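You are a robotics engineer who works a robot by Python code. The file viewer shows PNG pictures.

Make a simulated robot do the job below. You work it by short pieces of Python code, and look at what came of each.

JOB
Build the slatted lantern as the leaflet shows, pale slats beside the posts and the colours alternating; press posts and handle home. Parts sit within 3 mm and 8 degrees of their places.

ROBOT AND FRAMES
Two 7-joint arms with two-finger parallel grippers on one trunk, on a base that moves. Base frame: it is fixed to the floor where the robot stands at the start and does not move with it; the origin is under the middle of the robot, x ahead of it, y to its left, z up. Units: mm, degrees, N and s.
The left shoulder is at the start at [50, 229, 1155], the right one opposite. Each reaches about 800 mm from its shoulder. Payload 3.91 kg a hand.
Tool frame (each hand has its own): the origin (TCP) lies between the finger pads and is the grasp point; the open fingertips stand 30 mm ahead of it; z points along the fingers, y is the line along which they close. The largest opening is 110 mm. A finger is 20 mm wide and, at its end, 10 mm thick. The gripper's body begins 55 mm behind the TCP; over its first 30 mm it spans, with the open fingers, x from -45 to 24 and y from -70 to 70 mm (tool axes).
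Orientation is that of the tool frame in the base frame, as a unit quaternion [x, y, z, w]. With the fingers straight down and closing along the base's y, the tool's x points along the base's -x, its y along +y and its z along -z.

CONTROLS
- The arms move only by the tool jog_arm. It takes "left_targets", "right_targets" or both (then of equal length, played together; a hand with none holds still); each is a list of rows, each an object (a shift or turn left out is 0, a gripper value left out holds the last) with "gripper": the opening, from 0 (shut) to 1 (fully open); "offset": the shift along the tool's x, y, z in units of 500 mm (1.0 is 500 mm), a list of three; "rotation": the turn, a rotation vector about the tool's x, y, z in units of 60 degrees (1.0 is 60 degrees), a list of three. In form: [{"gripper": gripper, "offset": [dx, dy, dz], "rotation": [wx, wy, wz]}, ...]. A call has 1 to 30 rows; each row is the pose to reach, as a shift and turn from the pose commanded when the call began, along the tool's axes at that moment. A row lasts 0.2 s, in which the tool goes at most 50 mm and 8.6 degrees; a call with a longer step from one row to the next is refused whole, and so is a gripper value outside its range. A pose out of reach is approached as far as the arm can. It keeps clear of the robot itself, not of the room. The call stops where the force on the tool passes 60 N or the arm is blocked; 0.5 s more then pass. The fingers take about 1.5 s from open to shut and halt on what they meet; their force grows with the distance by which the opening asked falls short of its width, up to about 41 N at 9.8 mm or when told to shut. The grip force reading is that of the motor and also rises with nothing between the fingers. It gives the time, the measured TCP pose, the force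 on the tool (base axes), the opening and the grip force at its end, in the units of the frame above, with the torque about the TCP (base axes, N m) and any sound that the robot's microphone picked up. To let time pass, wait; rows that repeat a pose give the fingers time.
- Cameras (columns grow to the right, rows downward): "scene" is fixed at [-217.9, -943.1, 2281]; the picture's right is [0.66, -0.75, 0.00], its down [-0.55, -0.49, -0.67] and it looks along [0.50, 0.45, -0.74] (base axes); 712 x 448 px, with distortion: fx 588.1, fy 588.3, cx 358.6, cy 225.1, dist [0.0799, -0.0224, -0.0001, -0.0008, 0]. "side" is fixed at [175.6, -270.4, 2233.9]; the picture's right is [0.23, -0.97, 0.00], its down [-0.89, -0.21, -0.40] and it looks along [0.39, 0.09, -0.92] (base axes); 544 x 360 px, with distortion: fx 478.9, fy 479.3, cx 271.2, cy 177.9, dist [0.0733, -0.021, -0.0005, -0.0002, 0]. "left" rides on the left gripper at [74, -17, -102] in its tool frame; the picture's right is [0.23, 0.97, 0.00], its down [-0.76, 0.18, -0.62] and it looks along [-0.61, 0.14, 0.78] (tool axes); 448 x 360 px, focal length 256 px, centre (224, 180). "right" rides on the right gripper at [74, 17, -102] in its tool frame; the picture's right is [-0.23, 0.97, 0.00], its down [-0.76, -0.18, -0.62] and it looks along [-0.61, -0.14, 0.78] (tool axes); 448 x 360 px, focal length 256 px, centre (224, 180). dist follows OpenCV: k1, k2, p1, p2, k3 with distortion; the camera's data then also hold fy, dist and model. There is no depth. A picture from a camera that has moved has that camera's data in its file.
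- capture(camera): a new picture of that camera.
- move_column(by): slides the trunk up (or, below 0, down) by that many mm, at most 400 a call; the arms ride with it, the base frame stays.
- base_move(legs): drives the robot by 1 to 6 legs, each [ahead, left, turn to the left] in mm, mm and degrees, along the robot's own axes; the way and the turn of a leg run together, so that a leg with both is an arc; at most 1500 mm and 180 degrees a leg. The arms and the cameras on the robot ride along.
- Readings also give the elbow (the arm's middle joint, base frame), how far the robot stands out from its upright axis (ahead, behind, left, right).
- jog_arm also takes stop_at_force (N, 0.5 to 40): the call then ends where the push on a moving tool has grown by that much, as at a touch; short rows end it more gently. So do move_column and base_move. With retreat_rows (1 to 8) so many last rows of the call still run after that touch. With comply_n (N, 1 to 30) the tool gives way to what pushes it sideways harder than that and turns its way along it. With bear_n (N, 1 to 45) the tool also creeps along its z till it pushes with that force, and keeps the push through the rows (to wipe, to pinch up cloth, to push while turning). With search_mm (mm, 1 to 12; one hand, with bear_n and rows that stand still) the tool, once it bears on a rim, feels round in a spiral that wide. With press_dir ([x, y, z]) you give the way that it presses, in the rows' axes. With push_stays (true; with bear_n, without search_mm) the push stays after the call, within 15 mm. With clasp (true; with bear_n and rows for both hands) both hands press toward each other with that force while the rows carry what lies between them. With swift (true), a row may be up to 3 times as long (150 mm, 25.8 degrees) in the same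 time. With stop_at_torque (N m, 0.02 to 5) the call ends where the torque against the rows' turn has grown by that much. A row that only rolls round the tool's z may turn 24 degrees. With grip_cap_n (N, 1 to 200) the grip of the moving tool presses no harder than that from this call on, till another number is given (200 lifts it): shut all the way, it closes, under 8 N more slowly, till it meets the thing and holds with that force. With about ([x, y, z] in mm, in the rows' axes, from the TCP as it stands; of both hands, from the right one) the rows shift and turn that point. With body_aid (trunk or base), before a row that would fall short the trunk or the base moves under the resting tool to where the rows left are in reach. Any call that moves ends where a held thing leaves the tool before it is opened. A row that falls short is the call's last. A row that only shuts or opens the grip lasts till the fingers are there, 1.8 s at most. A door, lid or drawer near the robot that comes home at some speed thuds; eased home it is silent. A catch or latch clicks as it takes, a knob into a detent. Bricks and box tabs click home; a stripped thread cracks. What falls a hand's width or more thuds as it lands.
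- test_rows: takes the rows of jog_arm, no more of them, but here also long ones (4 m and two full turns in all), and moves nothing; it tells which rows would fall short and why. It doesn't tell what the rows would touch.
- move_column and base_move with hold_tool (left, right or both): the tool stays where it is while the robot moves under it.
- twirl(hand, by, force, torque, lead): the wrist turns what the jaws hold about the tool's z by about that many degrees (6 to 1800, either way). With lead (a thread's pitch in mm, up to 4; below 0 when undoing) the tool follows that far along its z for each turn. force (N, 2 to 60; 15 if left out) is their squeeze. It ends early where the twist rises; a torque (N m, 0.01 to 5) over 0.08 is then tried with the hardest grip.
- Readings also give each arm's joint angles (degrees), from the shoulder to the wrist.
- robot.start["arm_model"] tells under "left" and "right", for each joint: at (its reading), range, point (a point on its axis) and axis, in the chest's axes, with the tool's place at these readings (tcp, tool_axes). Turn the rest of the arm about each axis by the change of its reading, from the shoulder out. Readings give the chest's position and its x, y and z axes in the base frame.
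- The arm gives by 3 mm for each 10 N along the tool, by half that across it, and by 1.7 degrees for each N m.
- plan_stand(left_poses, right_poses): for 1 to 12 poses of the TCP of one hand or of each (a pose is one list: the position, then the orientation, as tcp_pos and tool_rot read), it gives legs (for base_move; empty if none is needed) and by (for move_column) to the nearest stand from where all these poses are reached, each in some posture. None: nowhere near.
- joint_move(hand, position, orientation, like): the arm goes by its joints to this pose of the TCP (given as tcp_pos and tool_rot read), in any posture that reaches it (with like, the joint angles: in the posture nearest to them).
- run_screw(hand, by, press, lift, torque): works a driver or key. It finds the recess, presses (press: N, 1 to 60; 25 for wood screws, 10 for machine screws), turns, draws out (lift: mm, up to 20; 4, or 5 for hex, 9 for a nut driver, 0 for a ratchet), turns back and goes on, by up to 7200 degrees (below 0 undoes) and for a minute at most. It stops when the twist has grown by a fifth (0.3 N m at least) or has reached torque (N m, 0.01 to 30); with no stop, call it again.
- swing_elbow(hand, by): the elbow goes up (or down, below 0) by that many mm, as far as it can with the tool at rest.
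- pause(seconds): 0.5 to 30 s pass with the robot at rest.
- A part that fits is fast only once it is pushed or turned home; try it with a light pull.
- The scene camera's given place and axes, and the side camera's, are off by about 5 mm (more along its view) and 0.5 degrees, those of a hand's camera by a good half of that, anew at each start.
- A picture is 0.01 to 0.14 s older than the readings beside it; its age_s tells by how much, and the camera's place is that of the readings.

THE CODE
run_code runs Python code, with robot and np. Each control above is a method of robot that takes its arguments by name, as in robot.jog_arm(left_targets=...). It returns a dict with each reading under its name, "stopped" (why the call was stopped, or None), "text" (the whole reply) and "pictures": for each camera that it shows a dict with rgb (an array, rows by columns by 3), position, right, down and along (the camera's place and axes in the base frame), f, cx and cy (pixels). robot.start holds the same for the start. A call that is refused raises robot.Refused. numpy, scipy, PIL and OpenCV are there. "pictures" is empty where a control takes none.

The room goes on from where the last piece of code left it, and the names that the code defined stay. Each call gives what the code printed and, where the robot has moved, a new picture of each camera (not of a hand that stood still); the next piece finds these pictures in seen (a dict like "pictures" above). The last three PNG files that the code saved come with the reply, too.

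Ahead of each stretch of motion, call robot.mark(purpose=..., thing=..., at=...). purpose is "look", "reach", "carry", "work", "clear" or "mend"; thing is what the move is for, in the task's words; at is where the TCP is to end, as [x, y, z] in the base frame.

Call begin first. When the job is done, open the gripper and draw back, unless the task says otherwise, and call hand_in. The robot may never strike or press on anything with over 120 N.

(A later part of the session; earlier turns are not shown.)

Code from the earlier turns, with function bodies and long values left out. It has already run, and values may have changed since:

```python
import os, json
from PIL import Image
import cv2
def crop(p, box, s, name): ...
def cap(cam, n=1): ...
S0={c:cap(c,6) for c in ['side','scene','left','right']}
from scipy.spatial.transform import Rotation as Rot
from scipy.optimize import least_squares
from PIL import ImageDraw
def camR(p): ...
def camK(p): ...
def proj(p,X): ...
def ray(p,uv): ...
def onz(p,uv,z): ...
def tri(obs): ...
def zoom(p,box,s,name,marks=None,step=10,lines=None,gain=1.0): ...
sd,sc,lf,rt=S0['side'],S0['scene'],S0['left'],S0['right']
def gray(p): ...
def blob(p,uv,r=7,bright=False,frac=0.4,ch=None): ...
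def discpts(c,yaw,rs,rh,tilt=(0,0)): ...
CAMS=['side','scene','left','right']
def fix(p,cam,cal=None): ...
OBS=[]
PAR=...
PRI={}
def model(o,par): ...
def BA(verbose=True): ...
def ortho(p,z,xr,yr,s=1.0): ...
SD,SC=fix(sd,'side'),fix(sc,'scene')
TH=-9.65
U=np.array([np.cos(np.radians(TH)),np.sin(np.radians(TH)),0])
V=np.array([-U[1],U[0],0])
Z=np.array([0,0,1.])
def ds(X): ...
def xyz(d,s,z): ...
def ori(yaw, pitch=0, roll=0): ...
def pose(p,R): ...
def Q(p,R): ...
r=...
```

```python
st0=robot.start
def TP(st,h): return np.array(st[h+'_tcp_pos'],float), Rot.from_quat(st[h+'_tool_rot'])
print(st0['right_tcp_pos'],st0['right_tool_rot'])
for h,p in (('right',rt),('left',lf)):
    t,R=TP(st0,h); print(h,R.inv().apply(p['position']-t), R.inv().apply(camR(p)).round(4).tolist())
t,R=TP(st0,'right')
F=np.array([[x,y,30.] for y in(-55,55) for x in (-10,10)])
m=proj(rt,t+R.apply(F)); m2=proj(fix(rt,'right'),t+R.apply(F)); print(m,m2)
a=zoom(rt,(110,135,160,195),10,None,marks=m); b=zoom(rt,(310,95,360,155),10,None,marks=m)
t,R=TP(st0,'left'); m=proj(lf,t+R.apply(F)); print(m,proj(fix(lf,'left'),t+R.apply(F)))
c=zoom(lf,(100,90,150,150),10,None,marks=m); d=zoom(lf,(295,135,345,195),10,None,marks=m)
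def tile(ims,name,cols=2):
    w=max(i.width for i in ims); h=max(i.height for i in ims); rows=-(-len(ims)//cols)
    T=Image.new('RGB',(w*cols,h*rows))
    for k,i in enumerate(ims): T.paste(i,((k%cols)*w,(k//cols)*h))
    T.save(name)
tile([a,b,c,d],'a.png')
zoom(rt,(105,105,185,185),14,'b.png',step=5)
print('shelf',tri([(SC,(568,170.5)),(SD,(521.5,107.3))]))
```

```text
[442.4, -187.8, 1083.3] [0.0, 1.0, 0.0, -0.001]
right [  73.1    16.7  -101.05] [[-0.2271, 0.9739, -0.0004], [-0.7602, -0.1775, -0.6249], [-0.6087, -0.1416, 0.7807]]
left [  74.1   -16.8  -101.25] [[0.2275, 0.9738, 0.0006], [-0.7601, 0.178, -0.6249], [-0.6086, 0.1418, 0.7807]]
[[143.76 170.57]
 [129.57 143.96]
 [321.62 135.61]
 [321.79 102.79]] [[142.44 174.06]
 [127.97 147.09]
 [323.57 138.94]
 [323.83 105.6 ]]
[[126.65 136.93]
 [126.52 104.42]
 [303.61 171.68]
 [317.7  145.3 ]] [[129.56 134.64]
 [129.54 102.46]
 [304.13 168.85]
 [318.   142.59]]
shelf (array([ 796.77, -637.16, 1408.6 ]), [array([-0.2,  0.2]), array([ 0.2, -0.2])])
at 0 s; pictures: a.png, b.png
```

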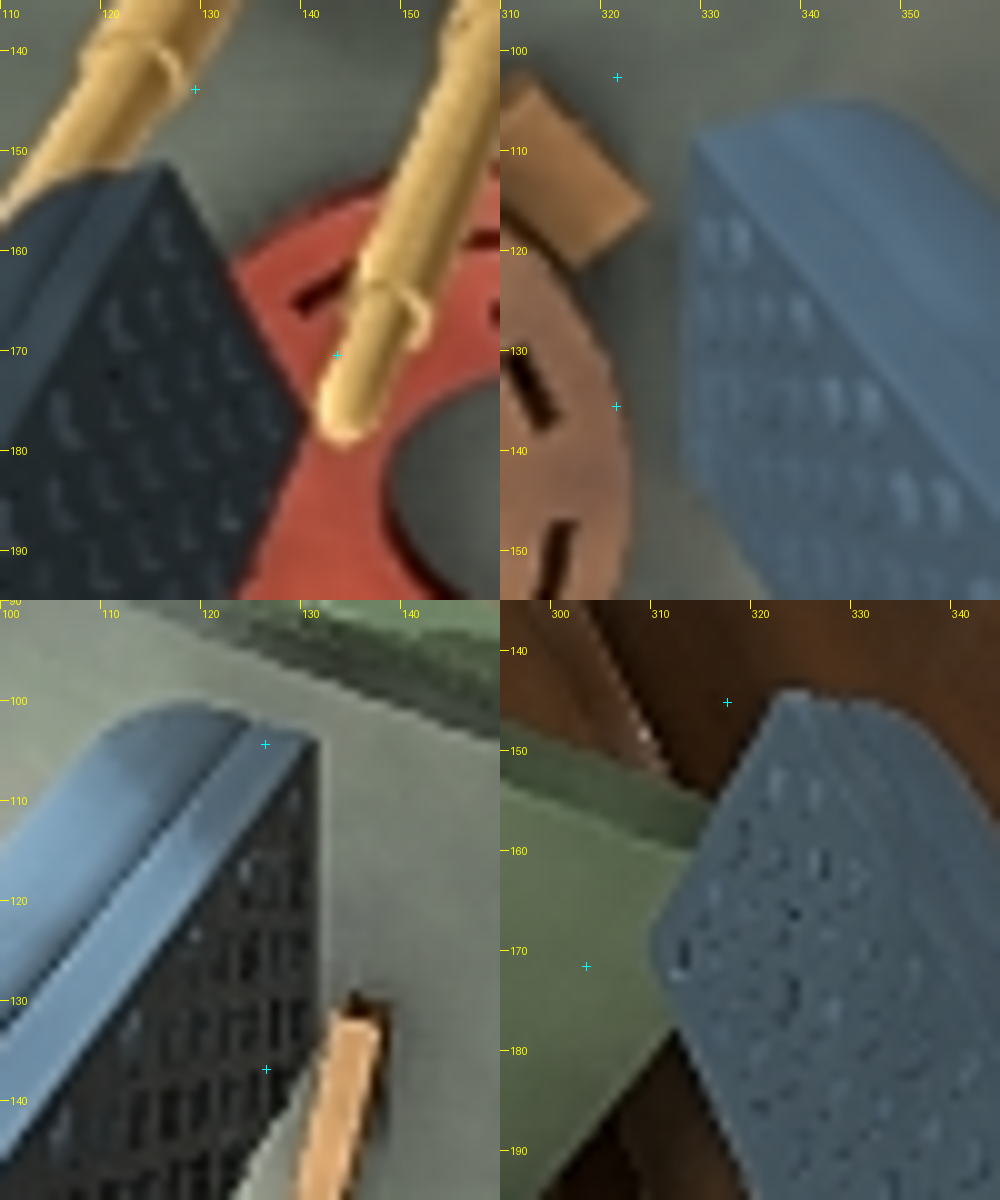

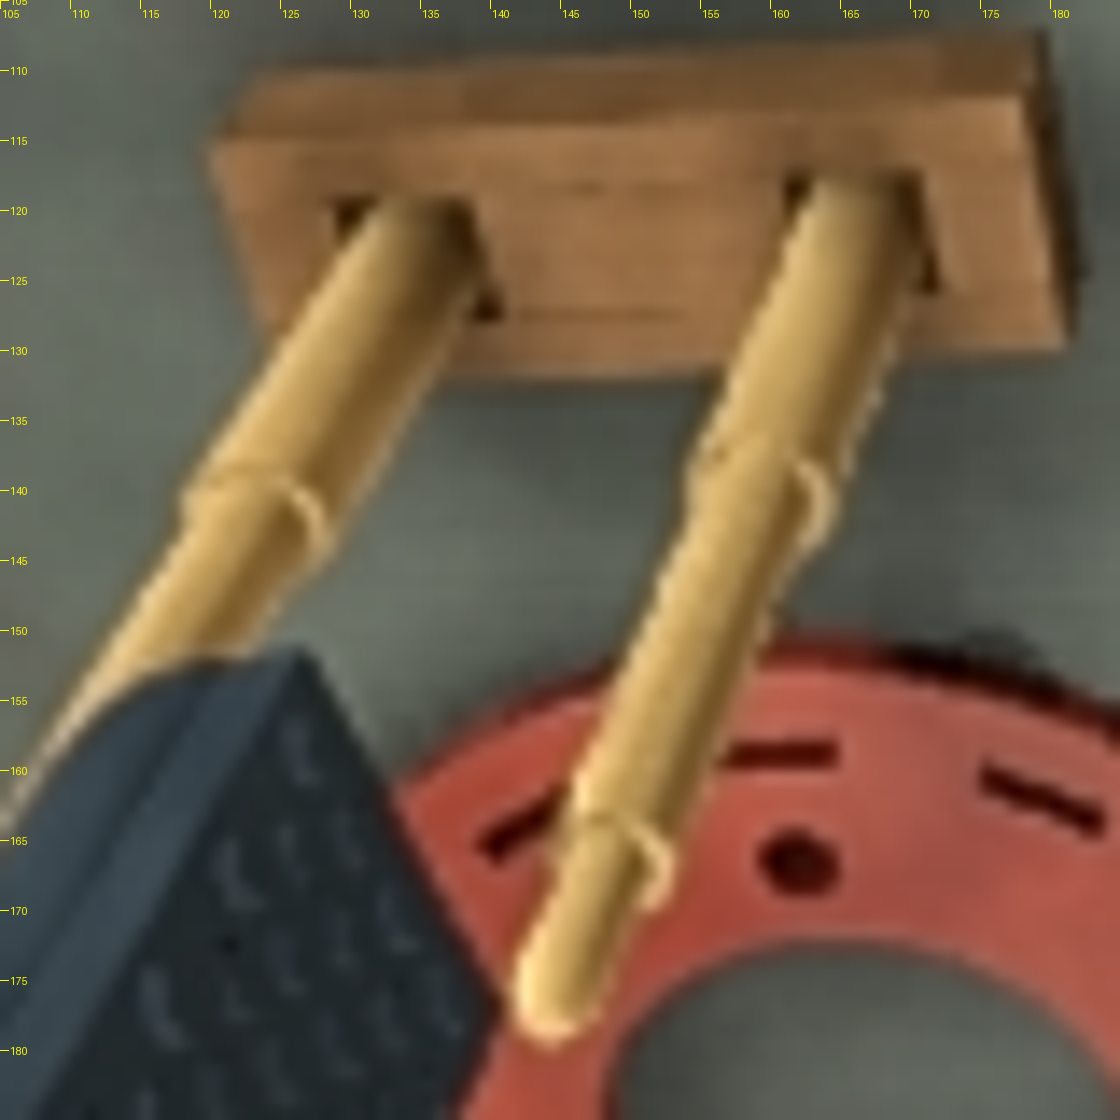

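```python
MOUNT={}
for h,sg in (('right',1),('left',-1)):
    pos=np.array([73.6,16.9*sg,-101.6]); p=S0[h]
    Rt=Rot.from_quat([0,1,0,0]); A=Rt.inv().apply(camR(p))
    MOUNT[h]=dict(position=pos,right=A[0],down=A[1],along=A[2],f=p['f'],cx=224.,cy=180.,tag='tool')
# symmetric nominal axes
for k in ('right','down','along'):
    a=MOUNT['right'][k]; b=MOUNT['left'][k]*np.array([1,-1,1])*(-1 if k=='right' else 1)
    m=(a+b)/2; MOUNT['right'][k]=m; MOUNT['left'][k]=m*np.array([1,-1,1])*(-1 if k=='right' else 1)
print(MOUNT)
PAR['fing']=np.array([10.,55.,30.,0.]); PRI['fing']=(np.array([10.,55.,30.,0]),np.array([.4,.4,.5,.2]))
_model0=model
def model(o,par):
    if o=='fing':
        a,b,c,x0=par[o]; return np.array([[x0+x,y,c] for y in(-b,b) for x in(-a,a)])
    return _model0(o,par)
for i,uv in enumerate([(140.7,176.3),(126.5,151.0),(328.2,141.5),(329.0,108.0)]): OBS.append(('fing',i,'right',MOUNT['right'],np.array(uv),0.4 if i!=2 else 0.8))
for i,uv in enumerate([(131.8,136.5),(131.8,103.7),(309.8,169.5),(323.5,143.7)]): OBS.append(('fing',i,'left',MOUNT['left'],np.array(uv),0.4 if i in(1,3) else 0.8))
OBS=[o for o in OBS if not (o[0]=='grn' and o[2]=='scene' and o[1]==12)]
BA()
def onaxis(p,uv,xy):
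    d=ray(p,uv)[0]; o=np.array(p['position']); t=((np.array(xy[:2])-o[:2])@d[:2])/(d[:2]@d[:2]); X=o+t*d
    return X[2], np.linalg.norm(X[:2]-xy[:2]), t/p['f']
RT,SD,SC,LF=fix(rt,'right'),fix(sd,'side'),fix(sc,'scene'),fix(lf,'left')
for nm,uv in dict(rack=(166.2,121.6),sh1=(159.3,140.3),sh2=(149,166.3),tip=(144.3,176.8)).items(): print(nm,onaxis(RT,uv,PAR['post1']))
for nm,uv in dict(rack=(363.8,314.5),sh1=(364,303.5),sh2=(364.1,291),tip=(364.1,285.7)).items(): print(nm,onaxis(SC,uv,PAR['post1']))
```

```text
{'right': {'position': array([  73.6,   16.9, -101.6]), 'right': array([-0.23,  0.97, -0.  ]), 'down': array([-0.76, -0.18, -0.62]), 'along': array([-0.61, -0.14,  0.78]), 'f': 256.5, 'cx': 224.0, 'cy': 180.0, 'tag': 'tool'}, 'left': {'position': array([  73.6,  -16.9, -101.6]), 'right': array([0.23, 0.97, 0.  ]), 'down': array([-0.76,  0.18, -0.62]), 'along': array([-0.61,  0.14,  0.78]), 'f': 256.5, 'cx': 224.0, 'cy': 180.0, 'tag': 'tool'}}
side [ 1.67  3.89 -2.32  0.35  0.05 -0.02] +- [3.05 3.59 3.26 0.14 0.12 0.1 ]
scene [ 1.45  1.3   3.54 -0.05 -0.32 -0.58] +- [3.32 3.26 4.73 0.1  0.11 0.12]
left [-3.18  0.48  0.12 -0.08 -0.    0.2 ] +- [0.45 0.55 1.17 0.14 0.14 0.09]
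right [-0.38 -2.71  7.23  0.44 -0.14 -0.12] +- [0.4  0.52 1.12 0.13 0.13 0.09]
rs [66.072] +- [0.21]
rh [49.022] +- [0.19]
base [614.024, -141.908, 813.229, 80.436, -0.0, -0.0] +- [1.2  0.63 1.86 0.11 0.   0.  ]
red [653.845, -350.68, 799.411, -9.762, -0.001, 0.0] +- [1.3  1.12 1.8  0.12 0.   0.  ]
grn [751.949, 116.492, 806.578, -9.042, -0.087, 0.025] +- [1.69 0.73 1.98 0.18 0.01 0.01]
wick [742.487, -119.127, 834.984] +- [3.19 2.04 5.37]
post1 [521.137, -298.563, 951.449] +- [1.32 1.06 2.03]
post2 [514.633, -346.849, 949.05] +- [1.99 1.54 4.03]
pale1 [898.415, 255.595, 960.714] +- [4.61 3.74 6.14]
pale6 [865.593, 70.404, 964.918] +- [4.02 2.74 5.47]
dark1 [780.719, -425.363, 963.623] +- [2.94 1.74 4.16]
dark6 [751.368, -606.992, 960.377] +- [2.79 2.06 3.9 ]
shadetop [675.116, -569.754, 923.756] +- [2.51 1.93 3.95]
leafBR [772.407, -383.39, 781.142] +- [2.28 1.6  2.88]
leafBL [842.944, 31.453, 784.32] +- [3.97 2.7  6.25]
leafTL [992.253, 7.808, 1042.017] +- [4.54 2.55 5.16]
leafTR [918.49, -406.494, 1046.622] +- [3.55 1.83 4.12]
stick1 [613.875, 270.501, 794.109] +- [2.47 1.61 3.87]
stick2 [603.455, 211.685, 794.109] +- [2.12 1.19 3.38]
fing [9.61, 55.313, 29.786, -0.002] +- [0.15 0.4  0.5  0.2 ]
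('base', 'right', '0') 14 [ 0.01 -0.01] [0.09 0.07]
('red', 'right', '0') 10 [-0.01 -0.  ] [0.1  0.06]
('base', 'left', '0') 4 [0.01 0.04] [0.09 0.09]
('grn', 'left', '0') 6 [-0.01 -0.02] [0.11 0.08]
('base', 'side', '0') 9 [0.02 0.08] [0.19 0.23]
('red', 'side', '0') 14 [-0.01 -0.02] [0.09 0.11]
('grn', 'side', '0') 14 [-0.01 -0.02] [0.17 0.14]
('base', 'scene', '0') 7 [ 0. -0.] [0.1  0.09]
('red', 'scene', '0') 14 [-0.02 -0.  ] [0.16 0.09]
('grn', 'scene', '0') 5 [-0.02  0.24] [0.2  0.72]
('fing', 'right', 'tool') 4 [ 0.   -0.11] [0.17 0.48]
('fing', 'left', 'tool') 4 [-0.08 -0.27] [0.13 0.71]
rack (np.float64(810.062136164765), np.float64(1.2795588879962538), np.float64(1.621991140548894))
sh1 (np.float64(867.5400040264649), np.float64(0.3030893391315035), np.float64(1.4281774688545537))
sh2 (np.float64(929.2354059006772), np.float64(0.006954450845978475), np.float64(1.231615781797522))
tip (np.float64(949.90419694953), np.float64(0.4463763547687153), np.float64(1.1694440106327462))
rack (np.float64(809.7339987677963), np.float64(0.4078995688021379), np.float64(3.000189492862597))
sh1 (np.float64(866.1955380982156), np.float64(0.4643368120881836), np.float64(2.9208096513454014))
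sh2 (np.float64(927.2249122348144), np.float64(0.1669163209719104), np.float64(2.836164536586643))
tip (np.float64(952.1526111997387), np.float64(0.0726389686454491), np.float64(2.801960889341542))
at 0 s; pictures: none, as the robot has not moved
```

```python
AM=st0['arm_model']
def fk(h,q,full=False):
    m=AM[h]; R=np.eye(3); t=np.zeros(3); P=[]; A=[]
    for i in range(7):
        a=np.array(m['axis'][i]); a=a/np.linalg.norm(a); p=np.array(m['point'][i])
        P.append(R@p+t); A.append(R@a)
        Ri=Rot.from_rotvec(a*np.radians(q[i]-m['at'][i])).as_matrix()
        t=t+R@(p-Ri@p); R=R@Ri
    T=R@np.array(m['tcp'])+t; RR=R@np.array(m['tool_axes']).T
    return (T,RR,np.array(P),np.array(A)) if full else (T,RR)
def ik(h,p,R,q0,it=120,w=0.6):
    q=np.array(q0,float); rg=np.array(AM[h]['range']); mid=rg.mean(1); half=(rg[:,1]-rg[:,0])/2
    for k in range(it):
        T,RR,P,A=fk(h,q,True)
        e=np.r_[(p-T)/200,Rot.from_matrix(R@RR.T).as_rotvec()]
        J=np.vstack([np.cross(A,T-P).T/200,A.T]); Jp=J.T@np.linalg.inv(J@J.T+1e-3*np.eye(6))
        dq=Jp@e
        if k<it-15:
            g=-((q-mid)/half)**7*w; dq+=(np.eye(7)-np.linalg.pinv(J)@J)@g
        dq=np.degrees(dq); dq*=min(1,8/np.abs(dq).max()); q=np.clip(q+dq,rg[:,0],rg[:,1])
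    T,RR,P,A=fk(h,q,True)
    return q,np.linalg.norm(p-T),np.degrees(Rot.from_matrix(R@RR.T).magnitude()),np.min(np.minimum(q-rg[:,0],rg[:,1]-q)),P[3]
def chk(h,stand,seq,q0=None):
    d,s,hd,zc=stand; Rc=Rot.from_euler('z',TH+hd,degrees=True); c=xyz(d,s,zc); q=AM[h]['at'] if q0 is None else q0
    for nm,p,R in seq:
        q,e,a,mg,el=ik(h,Rc.inv().apply(xyz(*p)-c),(Rc.inv()*R).as_matrix(),q)
        print(f'{h} {nm:10s} err {e:.1f} {a:.1f} margin {mg:.0f}',q.round(0),'elbow',ds(Rc.apply(el)+c).round(0))
    return q
def O(yaw,pitch=0,roll=0): return ori(TH+yaw,pitch,roll)
def side_ori(az,flip=1):
    z=np.array([np.cos(np.radians(TH+az)),np.sin(np.radians(TH+az)),0]); y=flip*Z
    return Rot.from_matrix(np.c_[np.cross(y,z),y,z])
A0=(185,-36,0,1155)
qL=chk('left',A0,[('candle',(750,8,845),O(0)),('base',(628,-36,860),O(0)),('green',(720,300,825),O(0)),('green2',(720,185,825),O(0)),('g place',(685,-36,975),O(90)),('g place',(571,-36,975),O(90))])
for az in (-30,-50,-70):
  for fl in (1,-1):
    chk('left',A0,[('side%d %d'%(az,fl),(628-91*np.cos(np.radians(az)),-36-91*np.sin(np.radians(az)),z),side_ori(az,fl)) for z in (945,872)])
qR=chk('right',A0,[('shade',(760,-447,925),O(-40)),('base',(628,-36,945),O(0)),('post',(563,-206,930),O(0)),('post pl',(628,13,935),O(0)),('red',(702,-292,822),O(-10)),('red pl',(685,-36,975),O(-90))])
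```

```text
left candle     err 0.0 0.0 margin 30 [  80.    7.  -97.   55.  -94.   78. -132.] elbow [ 540.  213. 1099.]
left base       err 0.0 0.0 margin 36 [  83.   13. -101.   88.  -96.   78. -104.] elbow [ 539.  244. 1115.]
left green      err 0.0 0.0 margin 18 [  77.   47.  -94.   72.  -94.   74. -154.] elbow [ 453.  408. 1101.]
left green2     err 0.0 0.0 margin 33 [  78.   36.  -96.   76.  -97.   74. -139.] elbow [ 490.  360. 1097.]
left g place    err 0.0 0.0 margin 32 [  99.   10. -101.   76.  -79.   83.  -25.] elbow [ 541.  226. 1197.]
left g place    err 0.0 0.0 margin 35 [ 102.   16. -101.  104.  -80.   80.   -4.] elbow [ 533.  258. 1215.]
left side-30 1  err 51.7 22.6 margin 0 [ 112.  -23. -147.  137. -164.  115.  -86.] elbow [ 501.   62. 1246.]
left side-30 1  err 76.6 30.0 margin 0 [  98.  -23. -147.  127. -164.  115.  -88.] elbow [ 516.   62. 1178.]
left side-30 -1 err 0.0 0.0 margin 9 [ -30.   -3.  -19.  135. -144.   25. -136.] elbow [ 99. 168. 877.]
left side-30 -1 err 0.0 0.0 margin 22 [ -27.    9.  -24.  122. -134.    6. -138.] elbow [114. 236. 872.]
left side-50 1  err 104.8 73.8 margin 0 [  18.   59.  -63.  143. -164.   32. -172.] elbow [298. 448. 989.]
left side-50 1  err 32.7 86.4 margin 0 [  -5.   39.  -36.  112. -164.  -14. -172.] elbow [231. 380. 907.]
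left side-50 -1 err 0.0 0.0 margin 15 [  -6.   38.  -28.  129. -119.   13. -120.] elbow [225. 377. 905.]
left side-50 -1 err 0.0 0.0 margin 27 [   9.   50.  -56.  117. -113.  -13. -123.] elbow [280. 418. 946.]
left side-70 1  err 43.2 59.9 margin 0 [  31.   57.  -60.  109. -164.  -28. -172.] elbow [ 338.  442. 1001.]
left side-70 1  err 62.8 67.5 margin 0 [  24.   49.  -58.   94. -164.  -41. -172.] elbow [332. 414. 960.]
left side-70 -1 err 0.0 0.0 margin 16 [  -1.   14.   -3.  114.  -86.   63. -156.] elbow [248. 269. 854.]
left side-70 -1 err 0.0 0.0 margin 1 [  -4.    8.    0.  103.  -86.   69. -171.] elbow [232. 234. 847.]
right shade      err 0.0 0.0 margin 31 [  88.   47.  -94.   56.  -88.   84. -130.] elbow [ 462. -477. 1145.]
right base       err 0.0 0.0 margin 34 [  96.   14. -101.   91.  -85.   81. -103.] elbow [ 540. -320. 1182.]
right post       err 0.0 0.0 margin 23 [  92.   48. -100.  121.  -93.   82. -107.] elbow [ 455. -484. 1160.]
right post pl    err 0.0 0.0 margin 28 [  94.    5. -100.   83.  -85.   81. -102.] elbow [ 545. -272. 1172.]
right red        err 0.0 0.0 margin 41 [  76.   43.  -95.   81.  -98.   74. -130.] elbow [ 468. -461. 1096.]
right red pl     err 0.0 0.0 margin 32 [  99.   10. -101.   76.  -79.   83.  -25.] elbow [ 541. -298. 1197.]
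at 0 s; pictures: none, as the robot has not moved
```

```python
ST=dict(st0); LOG=[]
def upd(r):
    for k,v in r.items():
        if k not in('pictures','text'): ST[k]=v
    LOG.append({k:v for k,v in r.items() if k!='pictures'}); return r
def mark(purpose,thing,at): robot.mark(purpose=purpose,thing=thing,at=[round(float(v),1) for v in at])
tgt=xyz(185,-36,0)
mark('reach','candle',xyz(750,8,845))
r=upd(robot.base_move(legs=[[float(tgt[0]),float(tgt[1]),TH]])); print(r['text'])
```

```text
time: 1.9
left_tcp_pos: [631.1, 53.1, 1064.4]
left_tool_rot: [0.084, 0.996, 0.001, 0.0]
left_contact_force: [0.2, -0.3, 0.3]
left_wrist_torque: [-0.01, 0.01, 0.03]
left_gripper_width: 109.9
left_grasp_force: 0.0
left_joint angles: [101.1, 49.4, -85.7, 106.8, -79.2, 100.0, -121.3]
left_elbow: [505.6, 318.7, 1200.6]
right_tcp_pos: [573.8, -341.7, 1083.0]
right_tool_rot: [0.084, 0.996, 0.0, 0.001]
right_contact_force: [-0.6, -0.3, -0.4]
right_wrist_torque: [0.0, 0.0, 0.01]
right_gripper_width: 110.0
right_grasp_force: 0.1
right_joint angles: [91.9, 42.8, -70.5, 102.8, -83.7, 109.9, -118.6]
right_elbow: [383.4, -551.4, 1170.8]
trunk travel left (down, up): [-375.0, 128.0]
robot x, y, heading: [172.1, -78.8, -9.5]
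stands out: [489.0, 295.0, 514.0, 495.0]
chest position: [169.6, -80.9, 1154.9]
chest axes: [[0.9857, -0.1686, -0.0003], [0.1686, 0.9857, 0.0002], [0.0002, -0.0003, 1.0]]
at 2 s; pictures: scene, right, left, side
```

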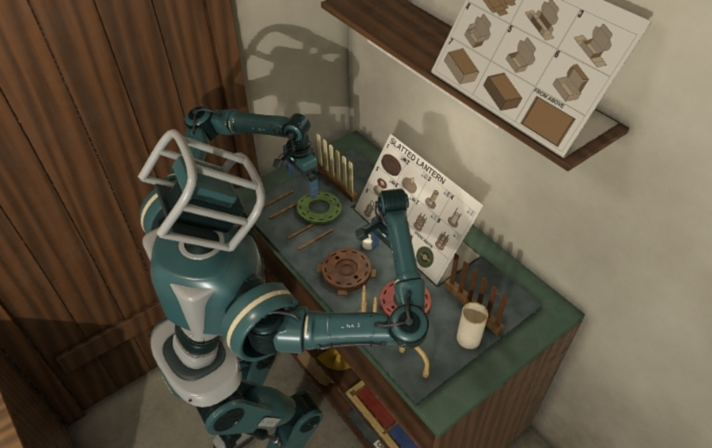

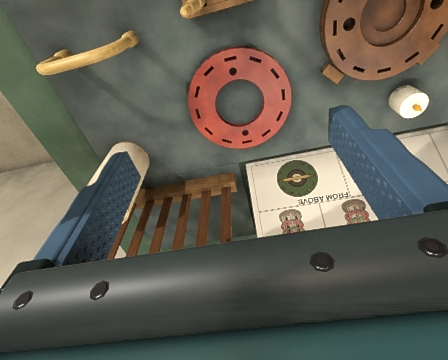

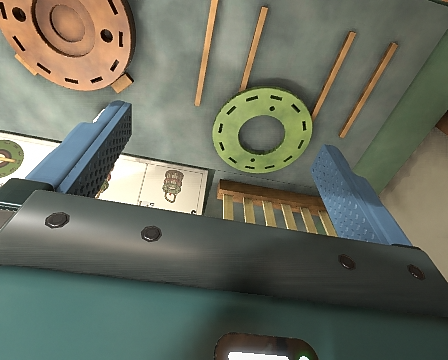

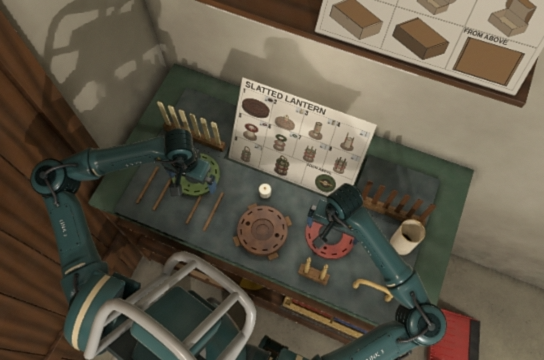

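```python
def capr(cam,n=1):
    ims=[]
    for i in range(n):
        r=robot.capture(camera=cam); p=r['pictures'][cam]; ims.append(p['rgb'].astype(np.float32))
    q=dict(p); q['rgb']=np.clip(np.mean(ims,0)+0.5,0,255).astype(np.uint8); q['cam']=cam; q['tag']='t%.1f'%ST['time']
    return q
S1={c:capr(c,5) for c in ['side','scene','left','right']}
def tool_from_cam(p,h):
    R=camR(p).T@camR(MOUNT[h]); return np.array(p['position'])-R@MOUNT[h]['position'], Rot.from_matrix(R)
for S,st in ((S0,st0),(S1,ST)):
  for h in ('left','right'):
    t,R=tool_from_cam(S[h],h); print(h,t,st[h+'_tcp_pos'],np.round(R.as_quat(),4).tolist(),st[h+'_tool_rot'])
print(json.load(open('pics/'+sorted(f for f in os.listdir('pics') if f.endswith('right.json'))[-1])))
im=Image.fromarray(S1['right']['rgb']).crop((240,140,400,245)).rotate(180).resize((1280,840),Image.BICUBIC); im.save('a.png')
zoom(S1['right'],(0,0,448,250),3,'b.png',step=20); zoom(S1['left'],(0,0,448,250),3,'c.png',step=20)
```

```text
left [ 432.8   209.11 1065.6 ] [433.1, 209.0, 1065.8] [-0.0001, 1.0, -0.0, 0.0] [0.0, 1.0, 0.0, -0.001]
right [ 443.1  -187.99 1082.9 ] [442.4, -187.8, 1083.3] [-0.0001, 1.0, -0.0, -0.0] [0.0, 1.0, 0.0, -0.001]
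left [ 630.78   52.11 1065.32] [631.1, 53.1, 1064.4] [0.0842, 0.9964, -0.0005, -0.0005] [0.084, 0.996, 0.001, 0.0]
right [ 572.43 -341.62 1083.76] [573.8, -341.7, 1083.0] [0.0847, 0.9964, -0.0002, -0.0003] [0.084, 0.996, 0.0, 0.001]
{'position': [502.8, -312.5, 1185.4], 'right': [0.3884, 0.9215, -0.0006], 'down': [0.7209, -0.3035, 0.623], 'along': [0.5739, -0.2424, -0.7821], 'f': 256.5, 'cx': 224.0, 'cy': 180.0, 'age_s': 0.043}
at 2 s; pictures: a.png, b.png, c.png
```

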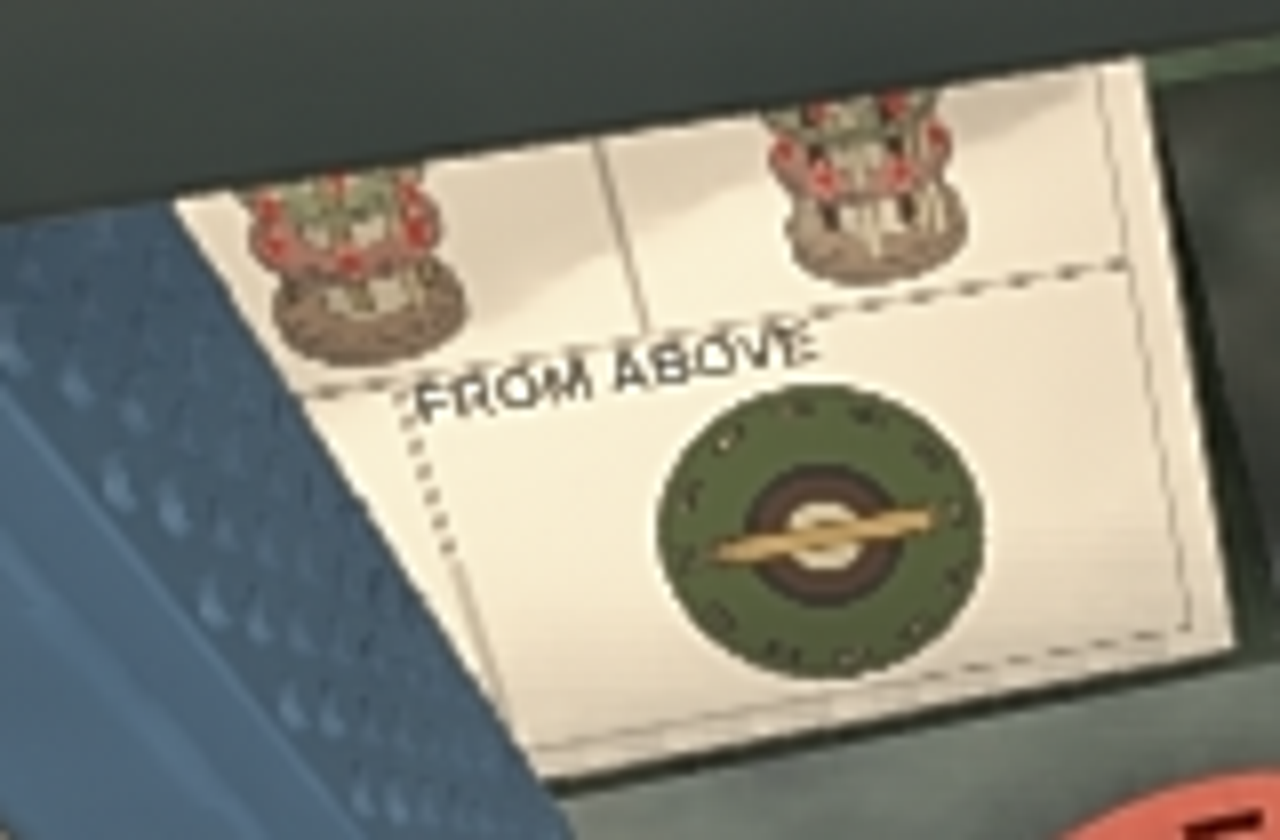

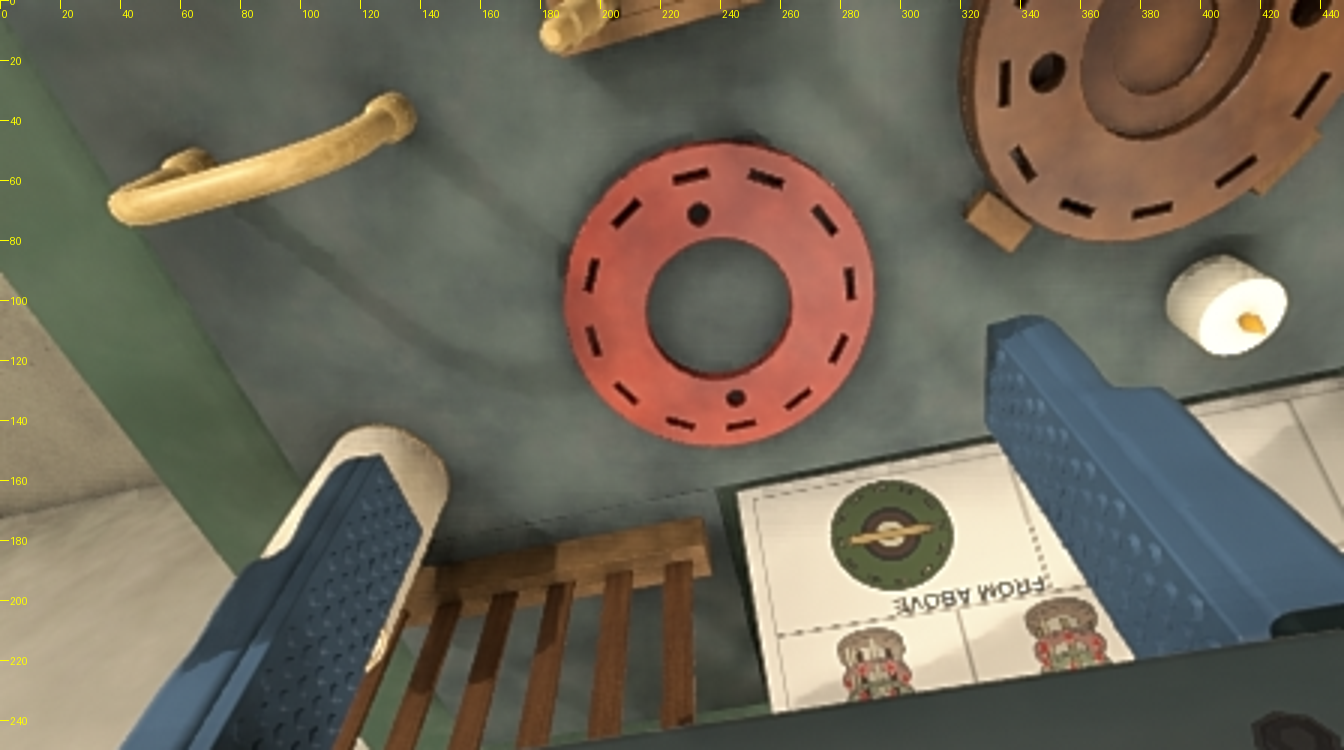

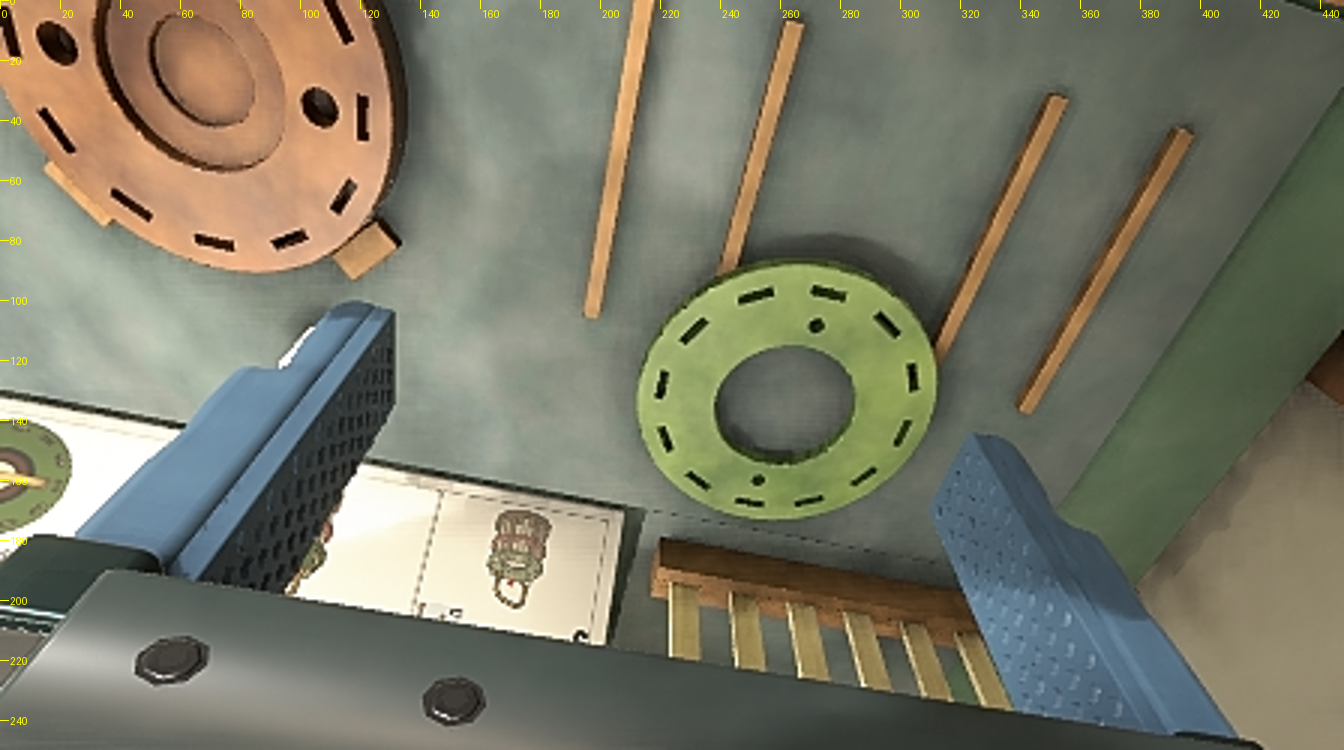

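```python
def addobs(p,o,idx=None,maxd=3.0,sig=0.15,show=None,r=None,key=None):
    q=fix(p,p['cam']); M=model(o,PAR); uv=proj(q,M); got=[]; H,W=p['rgb'].shape[:2]
    for i in (range(len(M)) if idx is None else idx):
        dist=(M[i]-q['position'])@q['along']; k=p['f']/dist; rr=int(r or max(5,12*k+3))
        u,v=uv[i]; mg=10.5*k+2 if i<12 else 8*k+2
        if dist<0 or not(mg<u<W-mg and mg<v<H-mg): continue
        b,ar,con=blob(p,uv[i],r=rr); exp=(80 if i<12 else 90)*k*k
        if np.linalg.norm(b-uv[i])<maxd and 0.2*exp<ar<3.2*exp and con>20:
            OBS.append((o,i,p['cam'],p,b,sig)); got.append((i,b))
    return got
def ov(p,got,name=None,s=3,box=None):
    return zoom(p,box or (0,0,p['rgb'].shape[1],250),s,name,marks=[g[1] for g in got] or None,step=20)
g1=addobs(S1['right'],'base')+addobs(S1['right'],'red')
g2=addobs(S1['left'],'base')+addobs(S1['left'],'grn')
g3=addobs(S1['side'],'base',sig=.25); g4=addobs(S1['scene'],'base',sig=.25)+addobs(S1['scene'],'grn',idx=[2,3,4,5,6,7,8,13],sig=.25)
print([len(g) for g in (g1,g2,g3,g4)])
OBS.append(('post2',0,'right',S1['right'],np.array([185.3,12.0]),0.5))
OBS=[o for o in OBS if not (o[0]=='grn' and o[2]=='scene' and o[3] is sc)]
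BA()
ov(S1['right'],g1,'a.png'); ov(S1['left'],g2,'b.png')
```

```text
[21, 22, 14, 22]
side [ 3.2   3.01 -3.66  0.28  0.03  0.22] +- [2.82 3.12 1.3  0.12 0.1  0.04]
scene [ 1.96  2.73  2.91 -0.01 -0.33 -0.28] +- [3.08 3.17 1.93 0.1  0.09 0.06]
left [-2.55  0.52 -1.28 -0.14 -0.25  0.22] +- [0.24 0.45 1.34 0.08 0.06 0.04]
right [ 0.3  -2.53  5.66  0.45 -0.39  0.18] +- [0.26 0.43 1.26 0.05 0.05 0.04]
rs [65.949] +- [0.05]
rh [48.919] +- [0.07]
base [612.576, -142.869, 815.851, 80.123, -0.0, 0.0] +- [0.68 0.25 1.29 0.04 0.   0.  ]
red [651.059, -351.553, 801.774, -10.104, 0.0, -0.001] +- [0.66 0.28 1.39 0.06 0.   0.  ]
grn [751.08, 114.917, 808.883, -9.115, -0.084, 0.02] +- [0.81 0.31 1.38 0.08 0.   0.  ]
wick [740.707, -120.694, 837.6] +- [2.9  1.94 5.22]
post1 [519.772, -298.973, 952.484] +- [1.12 0.77 1.9 ]
post2 [510.459, -347.564, 953.727] +- [0.66 0.5  2.46]
pale1 [897.89, 252.506, 964.053] +- [4.05 3.52 5.87]
pale6 [864.719, 67.914, 967.411] +- [3.57 2.6  5.29]
dark1 [778.261, -426.951, 964.677] +- [2.59 1.17 4.08]
dark6 [748.149, -608.317, 961.161] +- [2.37 1.08 3.79]
shadetop [671.988, -570.73, 924.941] +- [2.18 1.07 3.87]
leafBR [769.238, -384.726, 783.499] +- [1.8  0.98 2.6 ]
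leafBL [841.325, 29.298, 787.534] +- [3.58 2.61 6.04]
leafTL [991.486, 4.927, 1043.576] +- [4.04 2.39 5.05]
leafTR [916.376, -408.781, 1047.066] +- [3.1  1.21 4.04]
stick1 [613.275, 268.986, 796.983] +- [2.06 1.27 3.34]
stick2 [602.677, 210.334, 797.037] +- [1.77 0.94 2.93]
fing [9.668, 55.862, 29.834, 0.022] +- [0.17 0.48 0.5  0.2 ]
('base', 'right', '0') 14 [ 0.01 -0.04] [0.12 0.08]
('red', 'right', '0') 10 [-0.13 -0.01] [0.1  0.07]
('base', 'left', '0') 4 [0.08 0.18] [0.11 0.14]
('grn', 'left', '0') 6 [ 0.03 -0.01] [0.11 0.06]
('base', 'side', '0') 9 [ 0.05 -0.01] [0.19 0.23]
('red', 'side', '0') 14 [-0.01  0.03] [0.1  0.12]
('grn', 'side', '0') 14 [-0.03  0.01] [0.14 0.18]
('base', 'scene', '0') 7 [ 0.04 -0.01] [0.09 0.1 ]
('red', 'scene', '0') 14 [-0.04  0.01] [0.17 0.1 ]
('fing', 'right', 'tool') 4 [-0.16 -0.14] [0.47 0.83]
('fing', 'left', 'tool') 4 [ 0.04 -0.29] [0.21 0.68]
('base', 'right', 't1.9') 7 [-0.    0.03] [0.13 0.16]
('red', 'right', 't1.9') 14 [0.08 0.02] [0.1  0.09]
('base', 'left', 't1.9') 8 [-0.01 -0.09] [0.12 0.17]
('grn', 'left', 't1.9') 14 [-0.04  0.01] [0.13 0.07]
('base', 'side', 't1.9') 14 [ 0.02 -0.05] [0.17 0.21]
('base', 'scene', 't1.9') 14 [ 0.08 -0.03] [0.17 0.13]
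('grn', 'scene', 't1.9') 8 [-0.22 -0.01] [0.44 0.09]
at 2 s; pictures: a.png, b.png
```

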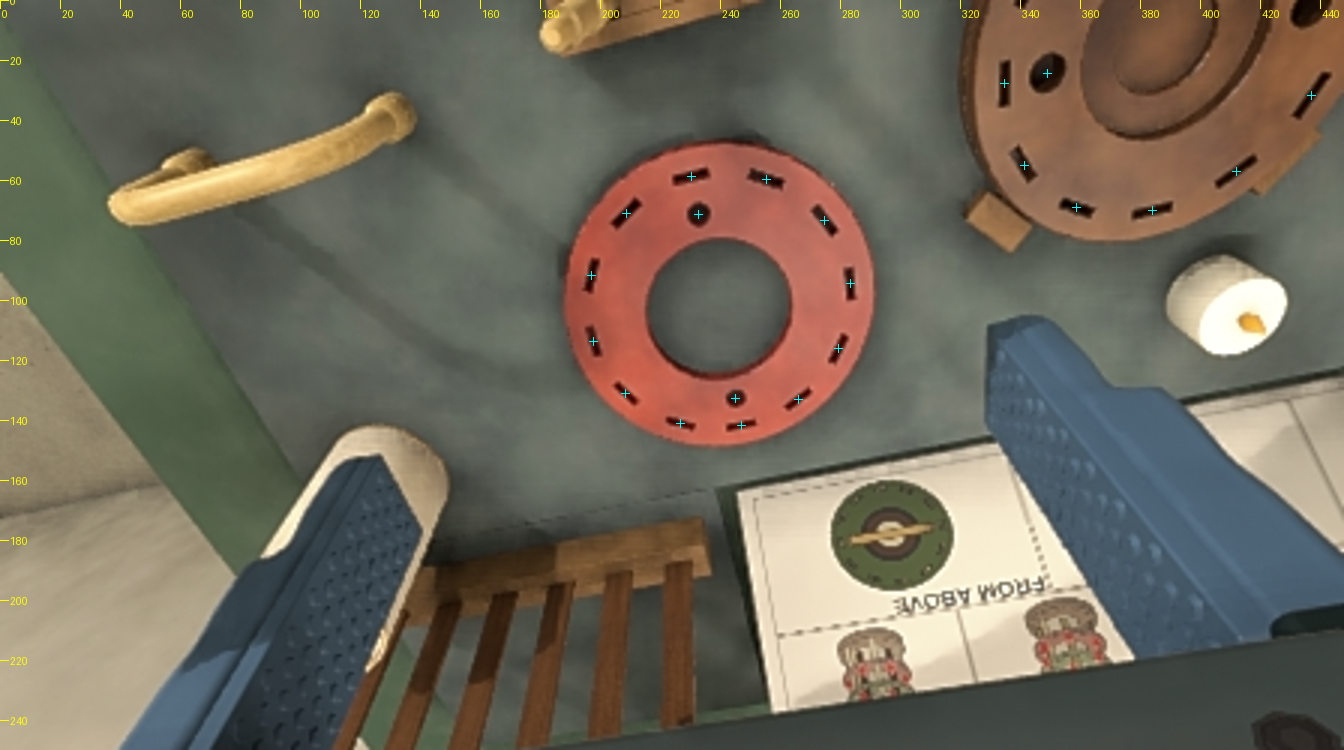

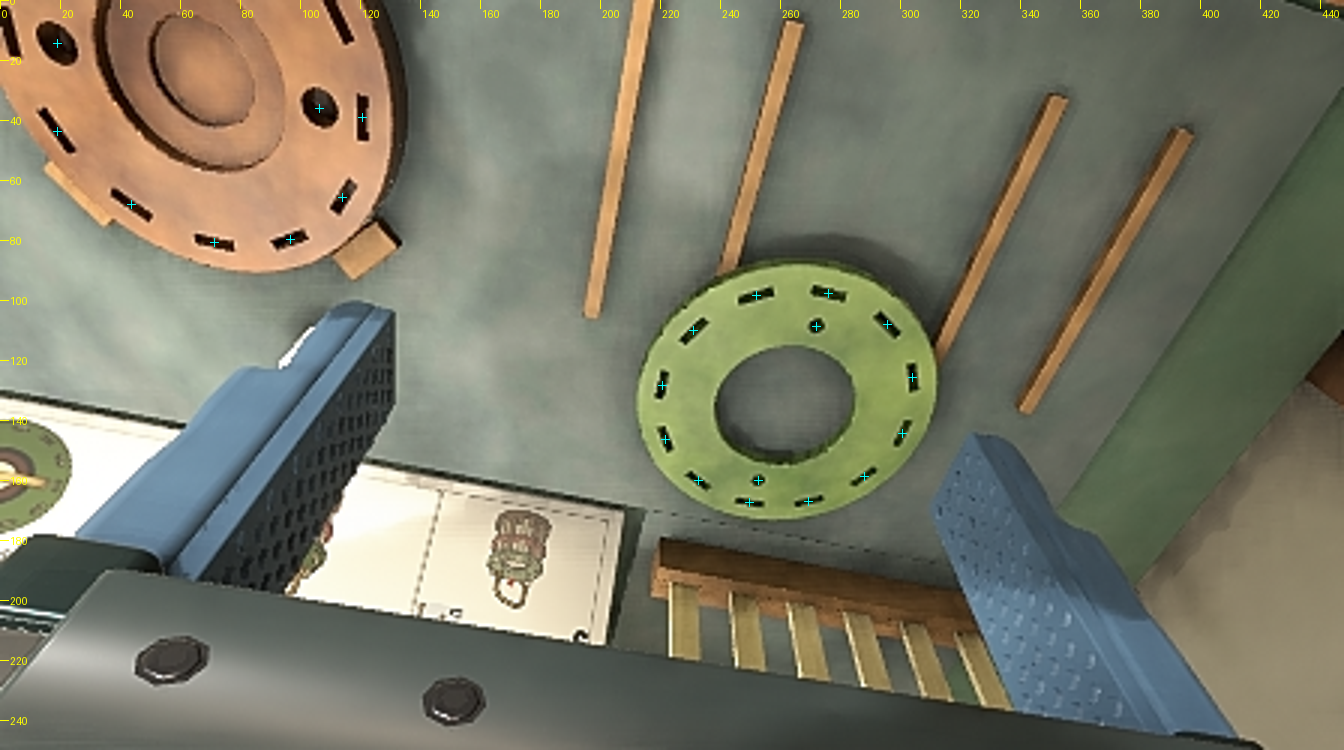

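```python
from scipy.ndimage import map_coordinates, gaussian_filter
def circ(c,r,n=48,a0=0,a1=360):
    a=np.radians(np.linspace(a0,a1,n,endpoint=(a1-a0)<360)); return np.c_[c[0]+r*np.cos(a),c[1]+r*np.sin(a),np.full(n,c[2])]
def cyl_sil(q,c,r,z0,z1,n=14,top=True,bot=True,sides=True):
    # visible silhouette of an upright cylinder: list of 3D polylines
    o=np.array(q['position']); v=o[:2]-np.array(c[:2]); D=np.linalg.norm(v); az=np.degrees(np.arctan2(v[1],v[0])); h=np.degrees(np.arccos(min(1,r/D)))
    L=[]
    if top: L.append(circ([c[0],c[1],z1],r,n,az+h+8,az+360-h-8))
    if bot: L.append(circ([c[0],c[1],z0],r,n,az-h+8,az+h-8))
    if sides:
        for sg in(-1,1):
            a=np.radians(az+sg*h); zz=np.linspace(z0+.1*(z1-z0),z1-.1*(z1-z0),max(4,n//2)); L.append(np.c_[np.full(len(zz),c[0]+r*np.cos(a)),np.full(len(zz),c[1]+r*np.sin(a)),zz])
    return L
def edge_search(img,uv,nrm,w):
    t=np.arange(-w,w+.01,.125); Pp=uv[:,None,:]+nrm[:,None,:]*t[None,:,None]
    def samp(Pq): return np.stack([map_coordinates(img[...,k],[Pq[...,1]-.5,Pq[...,0]-.5],order=1,mode='nearest') for k in range(img.shape[2])],-1)
    g=np.linalg.norm(samp(Pp+nrm[:,None,:]*.6)-samp(Pp-nrm[:,None,:]*.6),axis=-1)
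    i=np.argmax(g*np.exp(-.5*(t/(1.5*w))**2),1); gm=g[np.arange(len(i)),i]
    wt=np.clip(g-0.6*gm[:,None],0,None)*(np.abs(t[None]-t[i][:,None])<1.3)
    return (wt*t).sum(1)/(wt.sum(1)+1e-9), gm, (i>1)&(i<len(t)-2)
def edgefit(fun,x0,pics,ws=(4,2.5,1.5,1.5),prior=None,gmin=12,masks=None,wts=None,ret=False):
    x=np.array(x0,float); imgs=[gaussian_filter(p['rgb'].astype(np.float32),(.5,.5,0)) for p in pics]
    for w in ws:
        T=[]
        for j,(p,img) in enumerate(zip(pics,imgs)):
            uv=[];nr=[]
            for L in fun(x,p):
                u=proj(p,L); tg=np.gradient(u,axis=0); tg/=np.linalg.norm(tg,axis=1,keepdims=True)+1e-9; uv.append(u); nr.append(np.c_[tg[:,1],-tg[:,0]])
            uv=np.vstack(uv); nr=np.vstack(nr); t,g,ok=edge_search(img,uv,nr,w)
            ok&=(g>gmin)&(uv[:,0]>2)&(uv[:,1]>2)&(uv[:,0]<img.shape[1]-2)&(uv[:,1]<img.shape[0]-2)
            if masks and masks[j] is not None: ok&=masks[j](uv)
            T.append((uv+nr*t[:,None],nr,ok))
        def res(x):
            r=[(((proj(p,np.vstack(fun(x,p)))-e)*n).sum(1)[ok])/0.3*(1 if wts is None else wts[j]) for j,(p,(e,n,ok)) in enumerate(zip(pics,T))]
            if prior is not None: r.append((x-np.array(prior[0]))/np.array(prior[1]))
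            return np.concatenate(r)
        s=least_squares(res,x,loss='cauchy',f_scale=1.0,x_scale='jac'); x=s.x
    sdv=np.sqrt(np.diag(np.linalg.pinv(s.jac.T@s.jac)))
    print('fit',np.round(x,2).tolist(),'+-',np.round(sdv,2).tolist(),'n',[int(t[2].sum()) for t in T],'med',round(float(np.median(np.abs(s.fun)))*.3,2))
    return (x,T) if ret else x
def showfit(fun,x,pics,name,size=420,pad=12,cols=3):
    ims=[]
    for p in pics:
        Ls=[proj(p,L) for L in fun(x,p)]; a=np.vstack(Ls); c=(a.min(0)+a.max(0))/2; h=int((a.max(0)-a.min(0)).max()/2+pad)
        box=(int(c[0])-h,int(c[1])-h,int(c[0])+h,int(c[1])+h); ims.append(zoom(p,box,size/(2*h),None,lines=Ls))
    tile(ims,name,min(cols,len(ims)))
F0={c:fix(S0[c],c) for c in CAMS}; F1={c:fix(S1[c],c) for c in CAMS}
fc=lambda x,q: cyl_sil(q,x[:2],x[2],x[3],x[4])
pc=[F0['right'],F1['right'],F0['side'],F0['scene']]
xc=edgefit(fc,[740,-120,18,793,828],pc); showfit(fc,xc,pc,'a.png',cols=2)
ps=[F0['side'],F0['scene']]
xs=edgefit(fc,[672,-571,33,793,925],ps); showfit(fc,xs,ps+[F0['right'],F1['right']],'b.png',cols=2)
def fb(x,q): return [circ(PAR['base'][:3],x[0],60),circ(PAR['base'][:3],x[1],40),circ([PAR['base'][0],PAR['base'][1],PAR['base'][2]-x[3]],x[2],30)]
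pb=[F0['right'],F1['left'],F1['right']]
xb=edgefit(fb,[79,35,20,6],pb); showfit(fb,xb,pb,'c.png',size=600,cols=2)
```

```text
fit [741.92, -121.07, 18.75, 793.01, 825.51] +- [0.26, 0.17, 0.1, 0.42, 0.43] n [42, 42, 42, 42] med 0.11
fit [671.8, -569.99, 34.84, 794.31, 922.78] +- [0.33, 0.17, 0.18, 0.91, 0.97] n [42, 42] med 0.12
fit [77.49, 35.76, 20.3, 9.11] +- [0.06, 0.09, 0.09, 0.22] n [114, 90, 63] med 0.19
at 2 s; pictures: a.png, b.png, c.png
```

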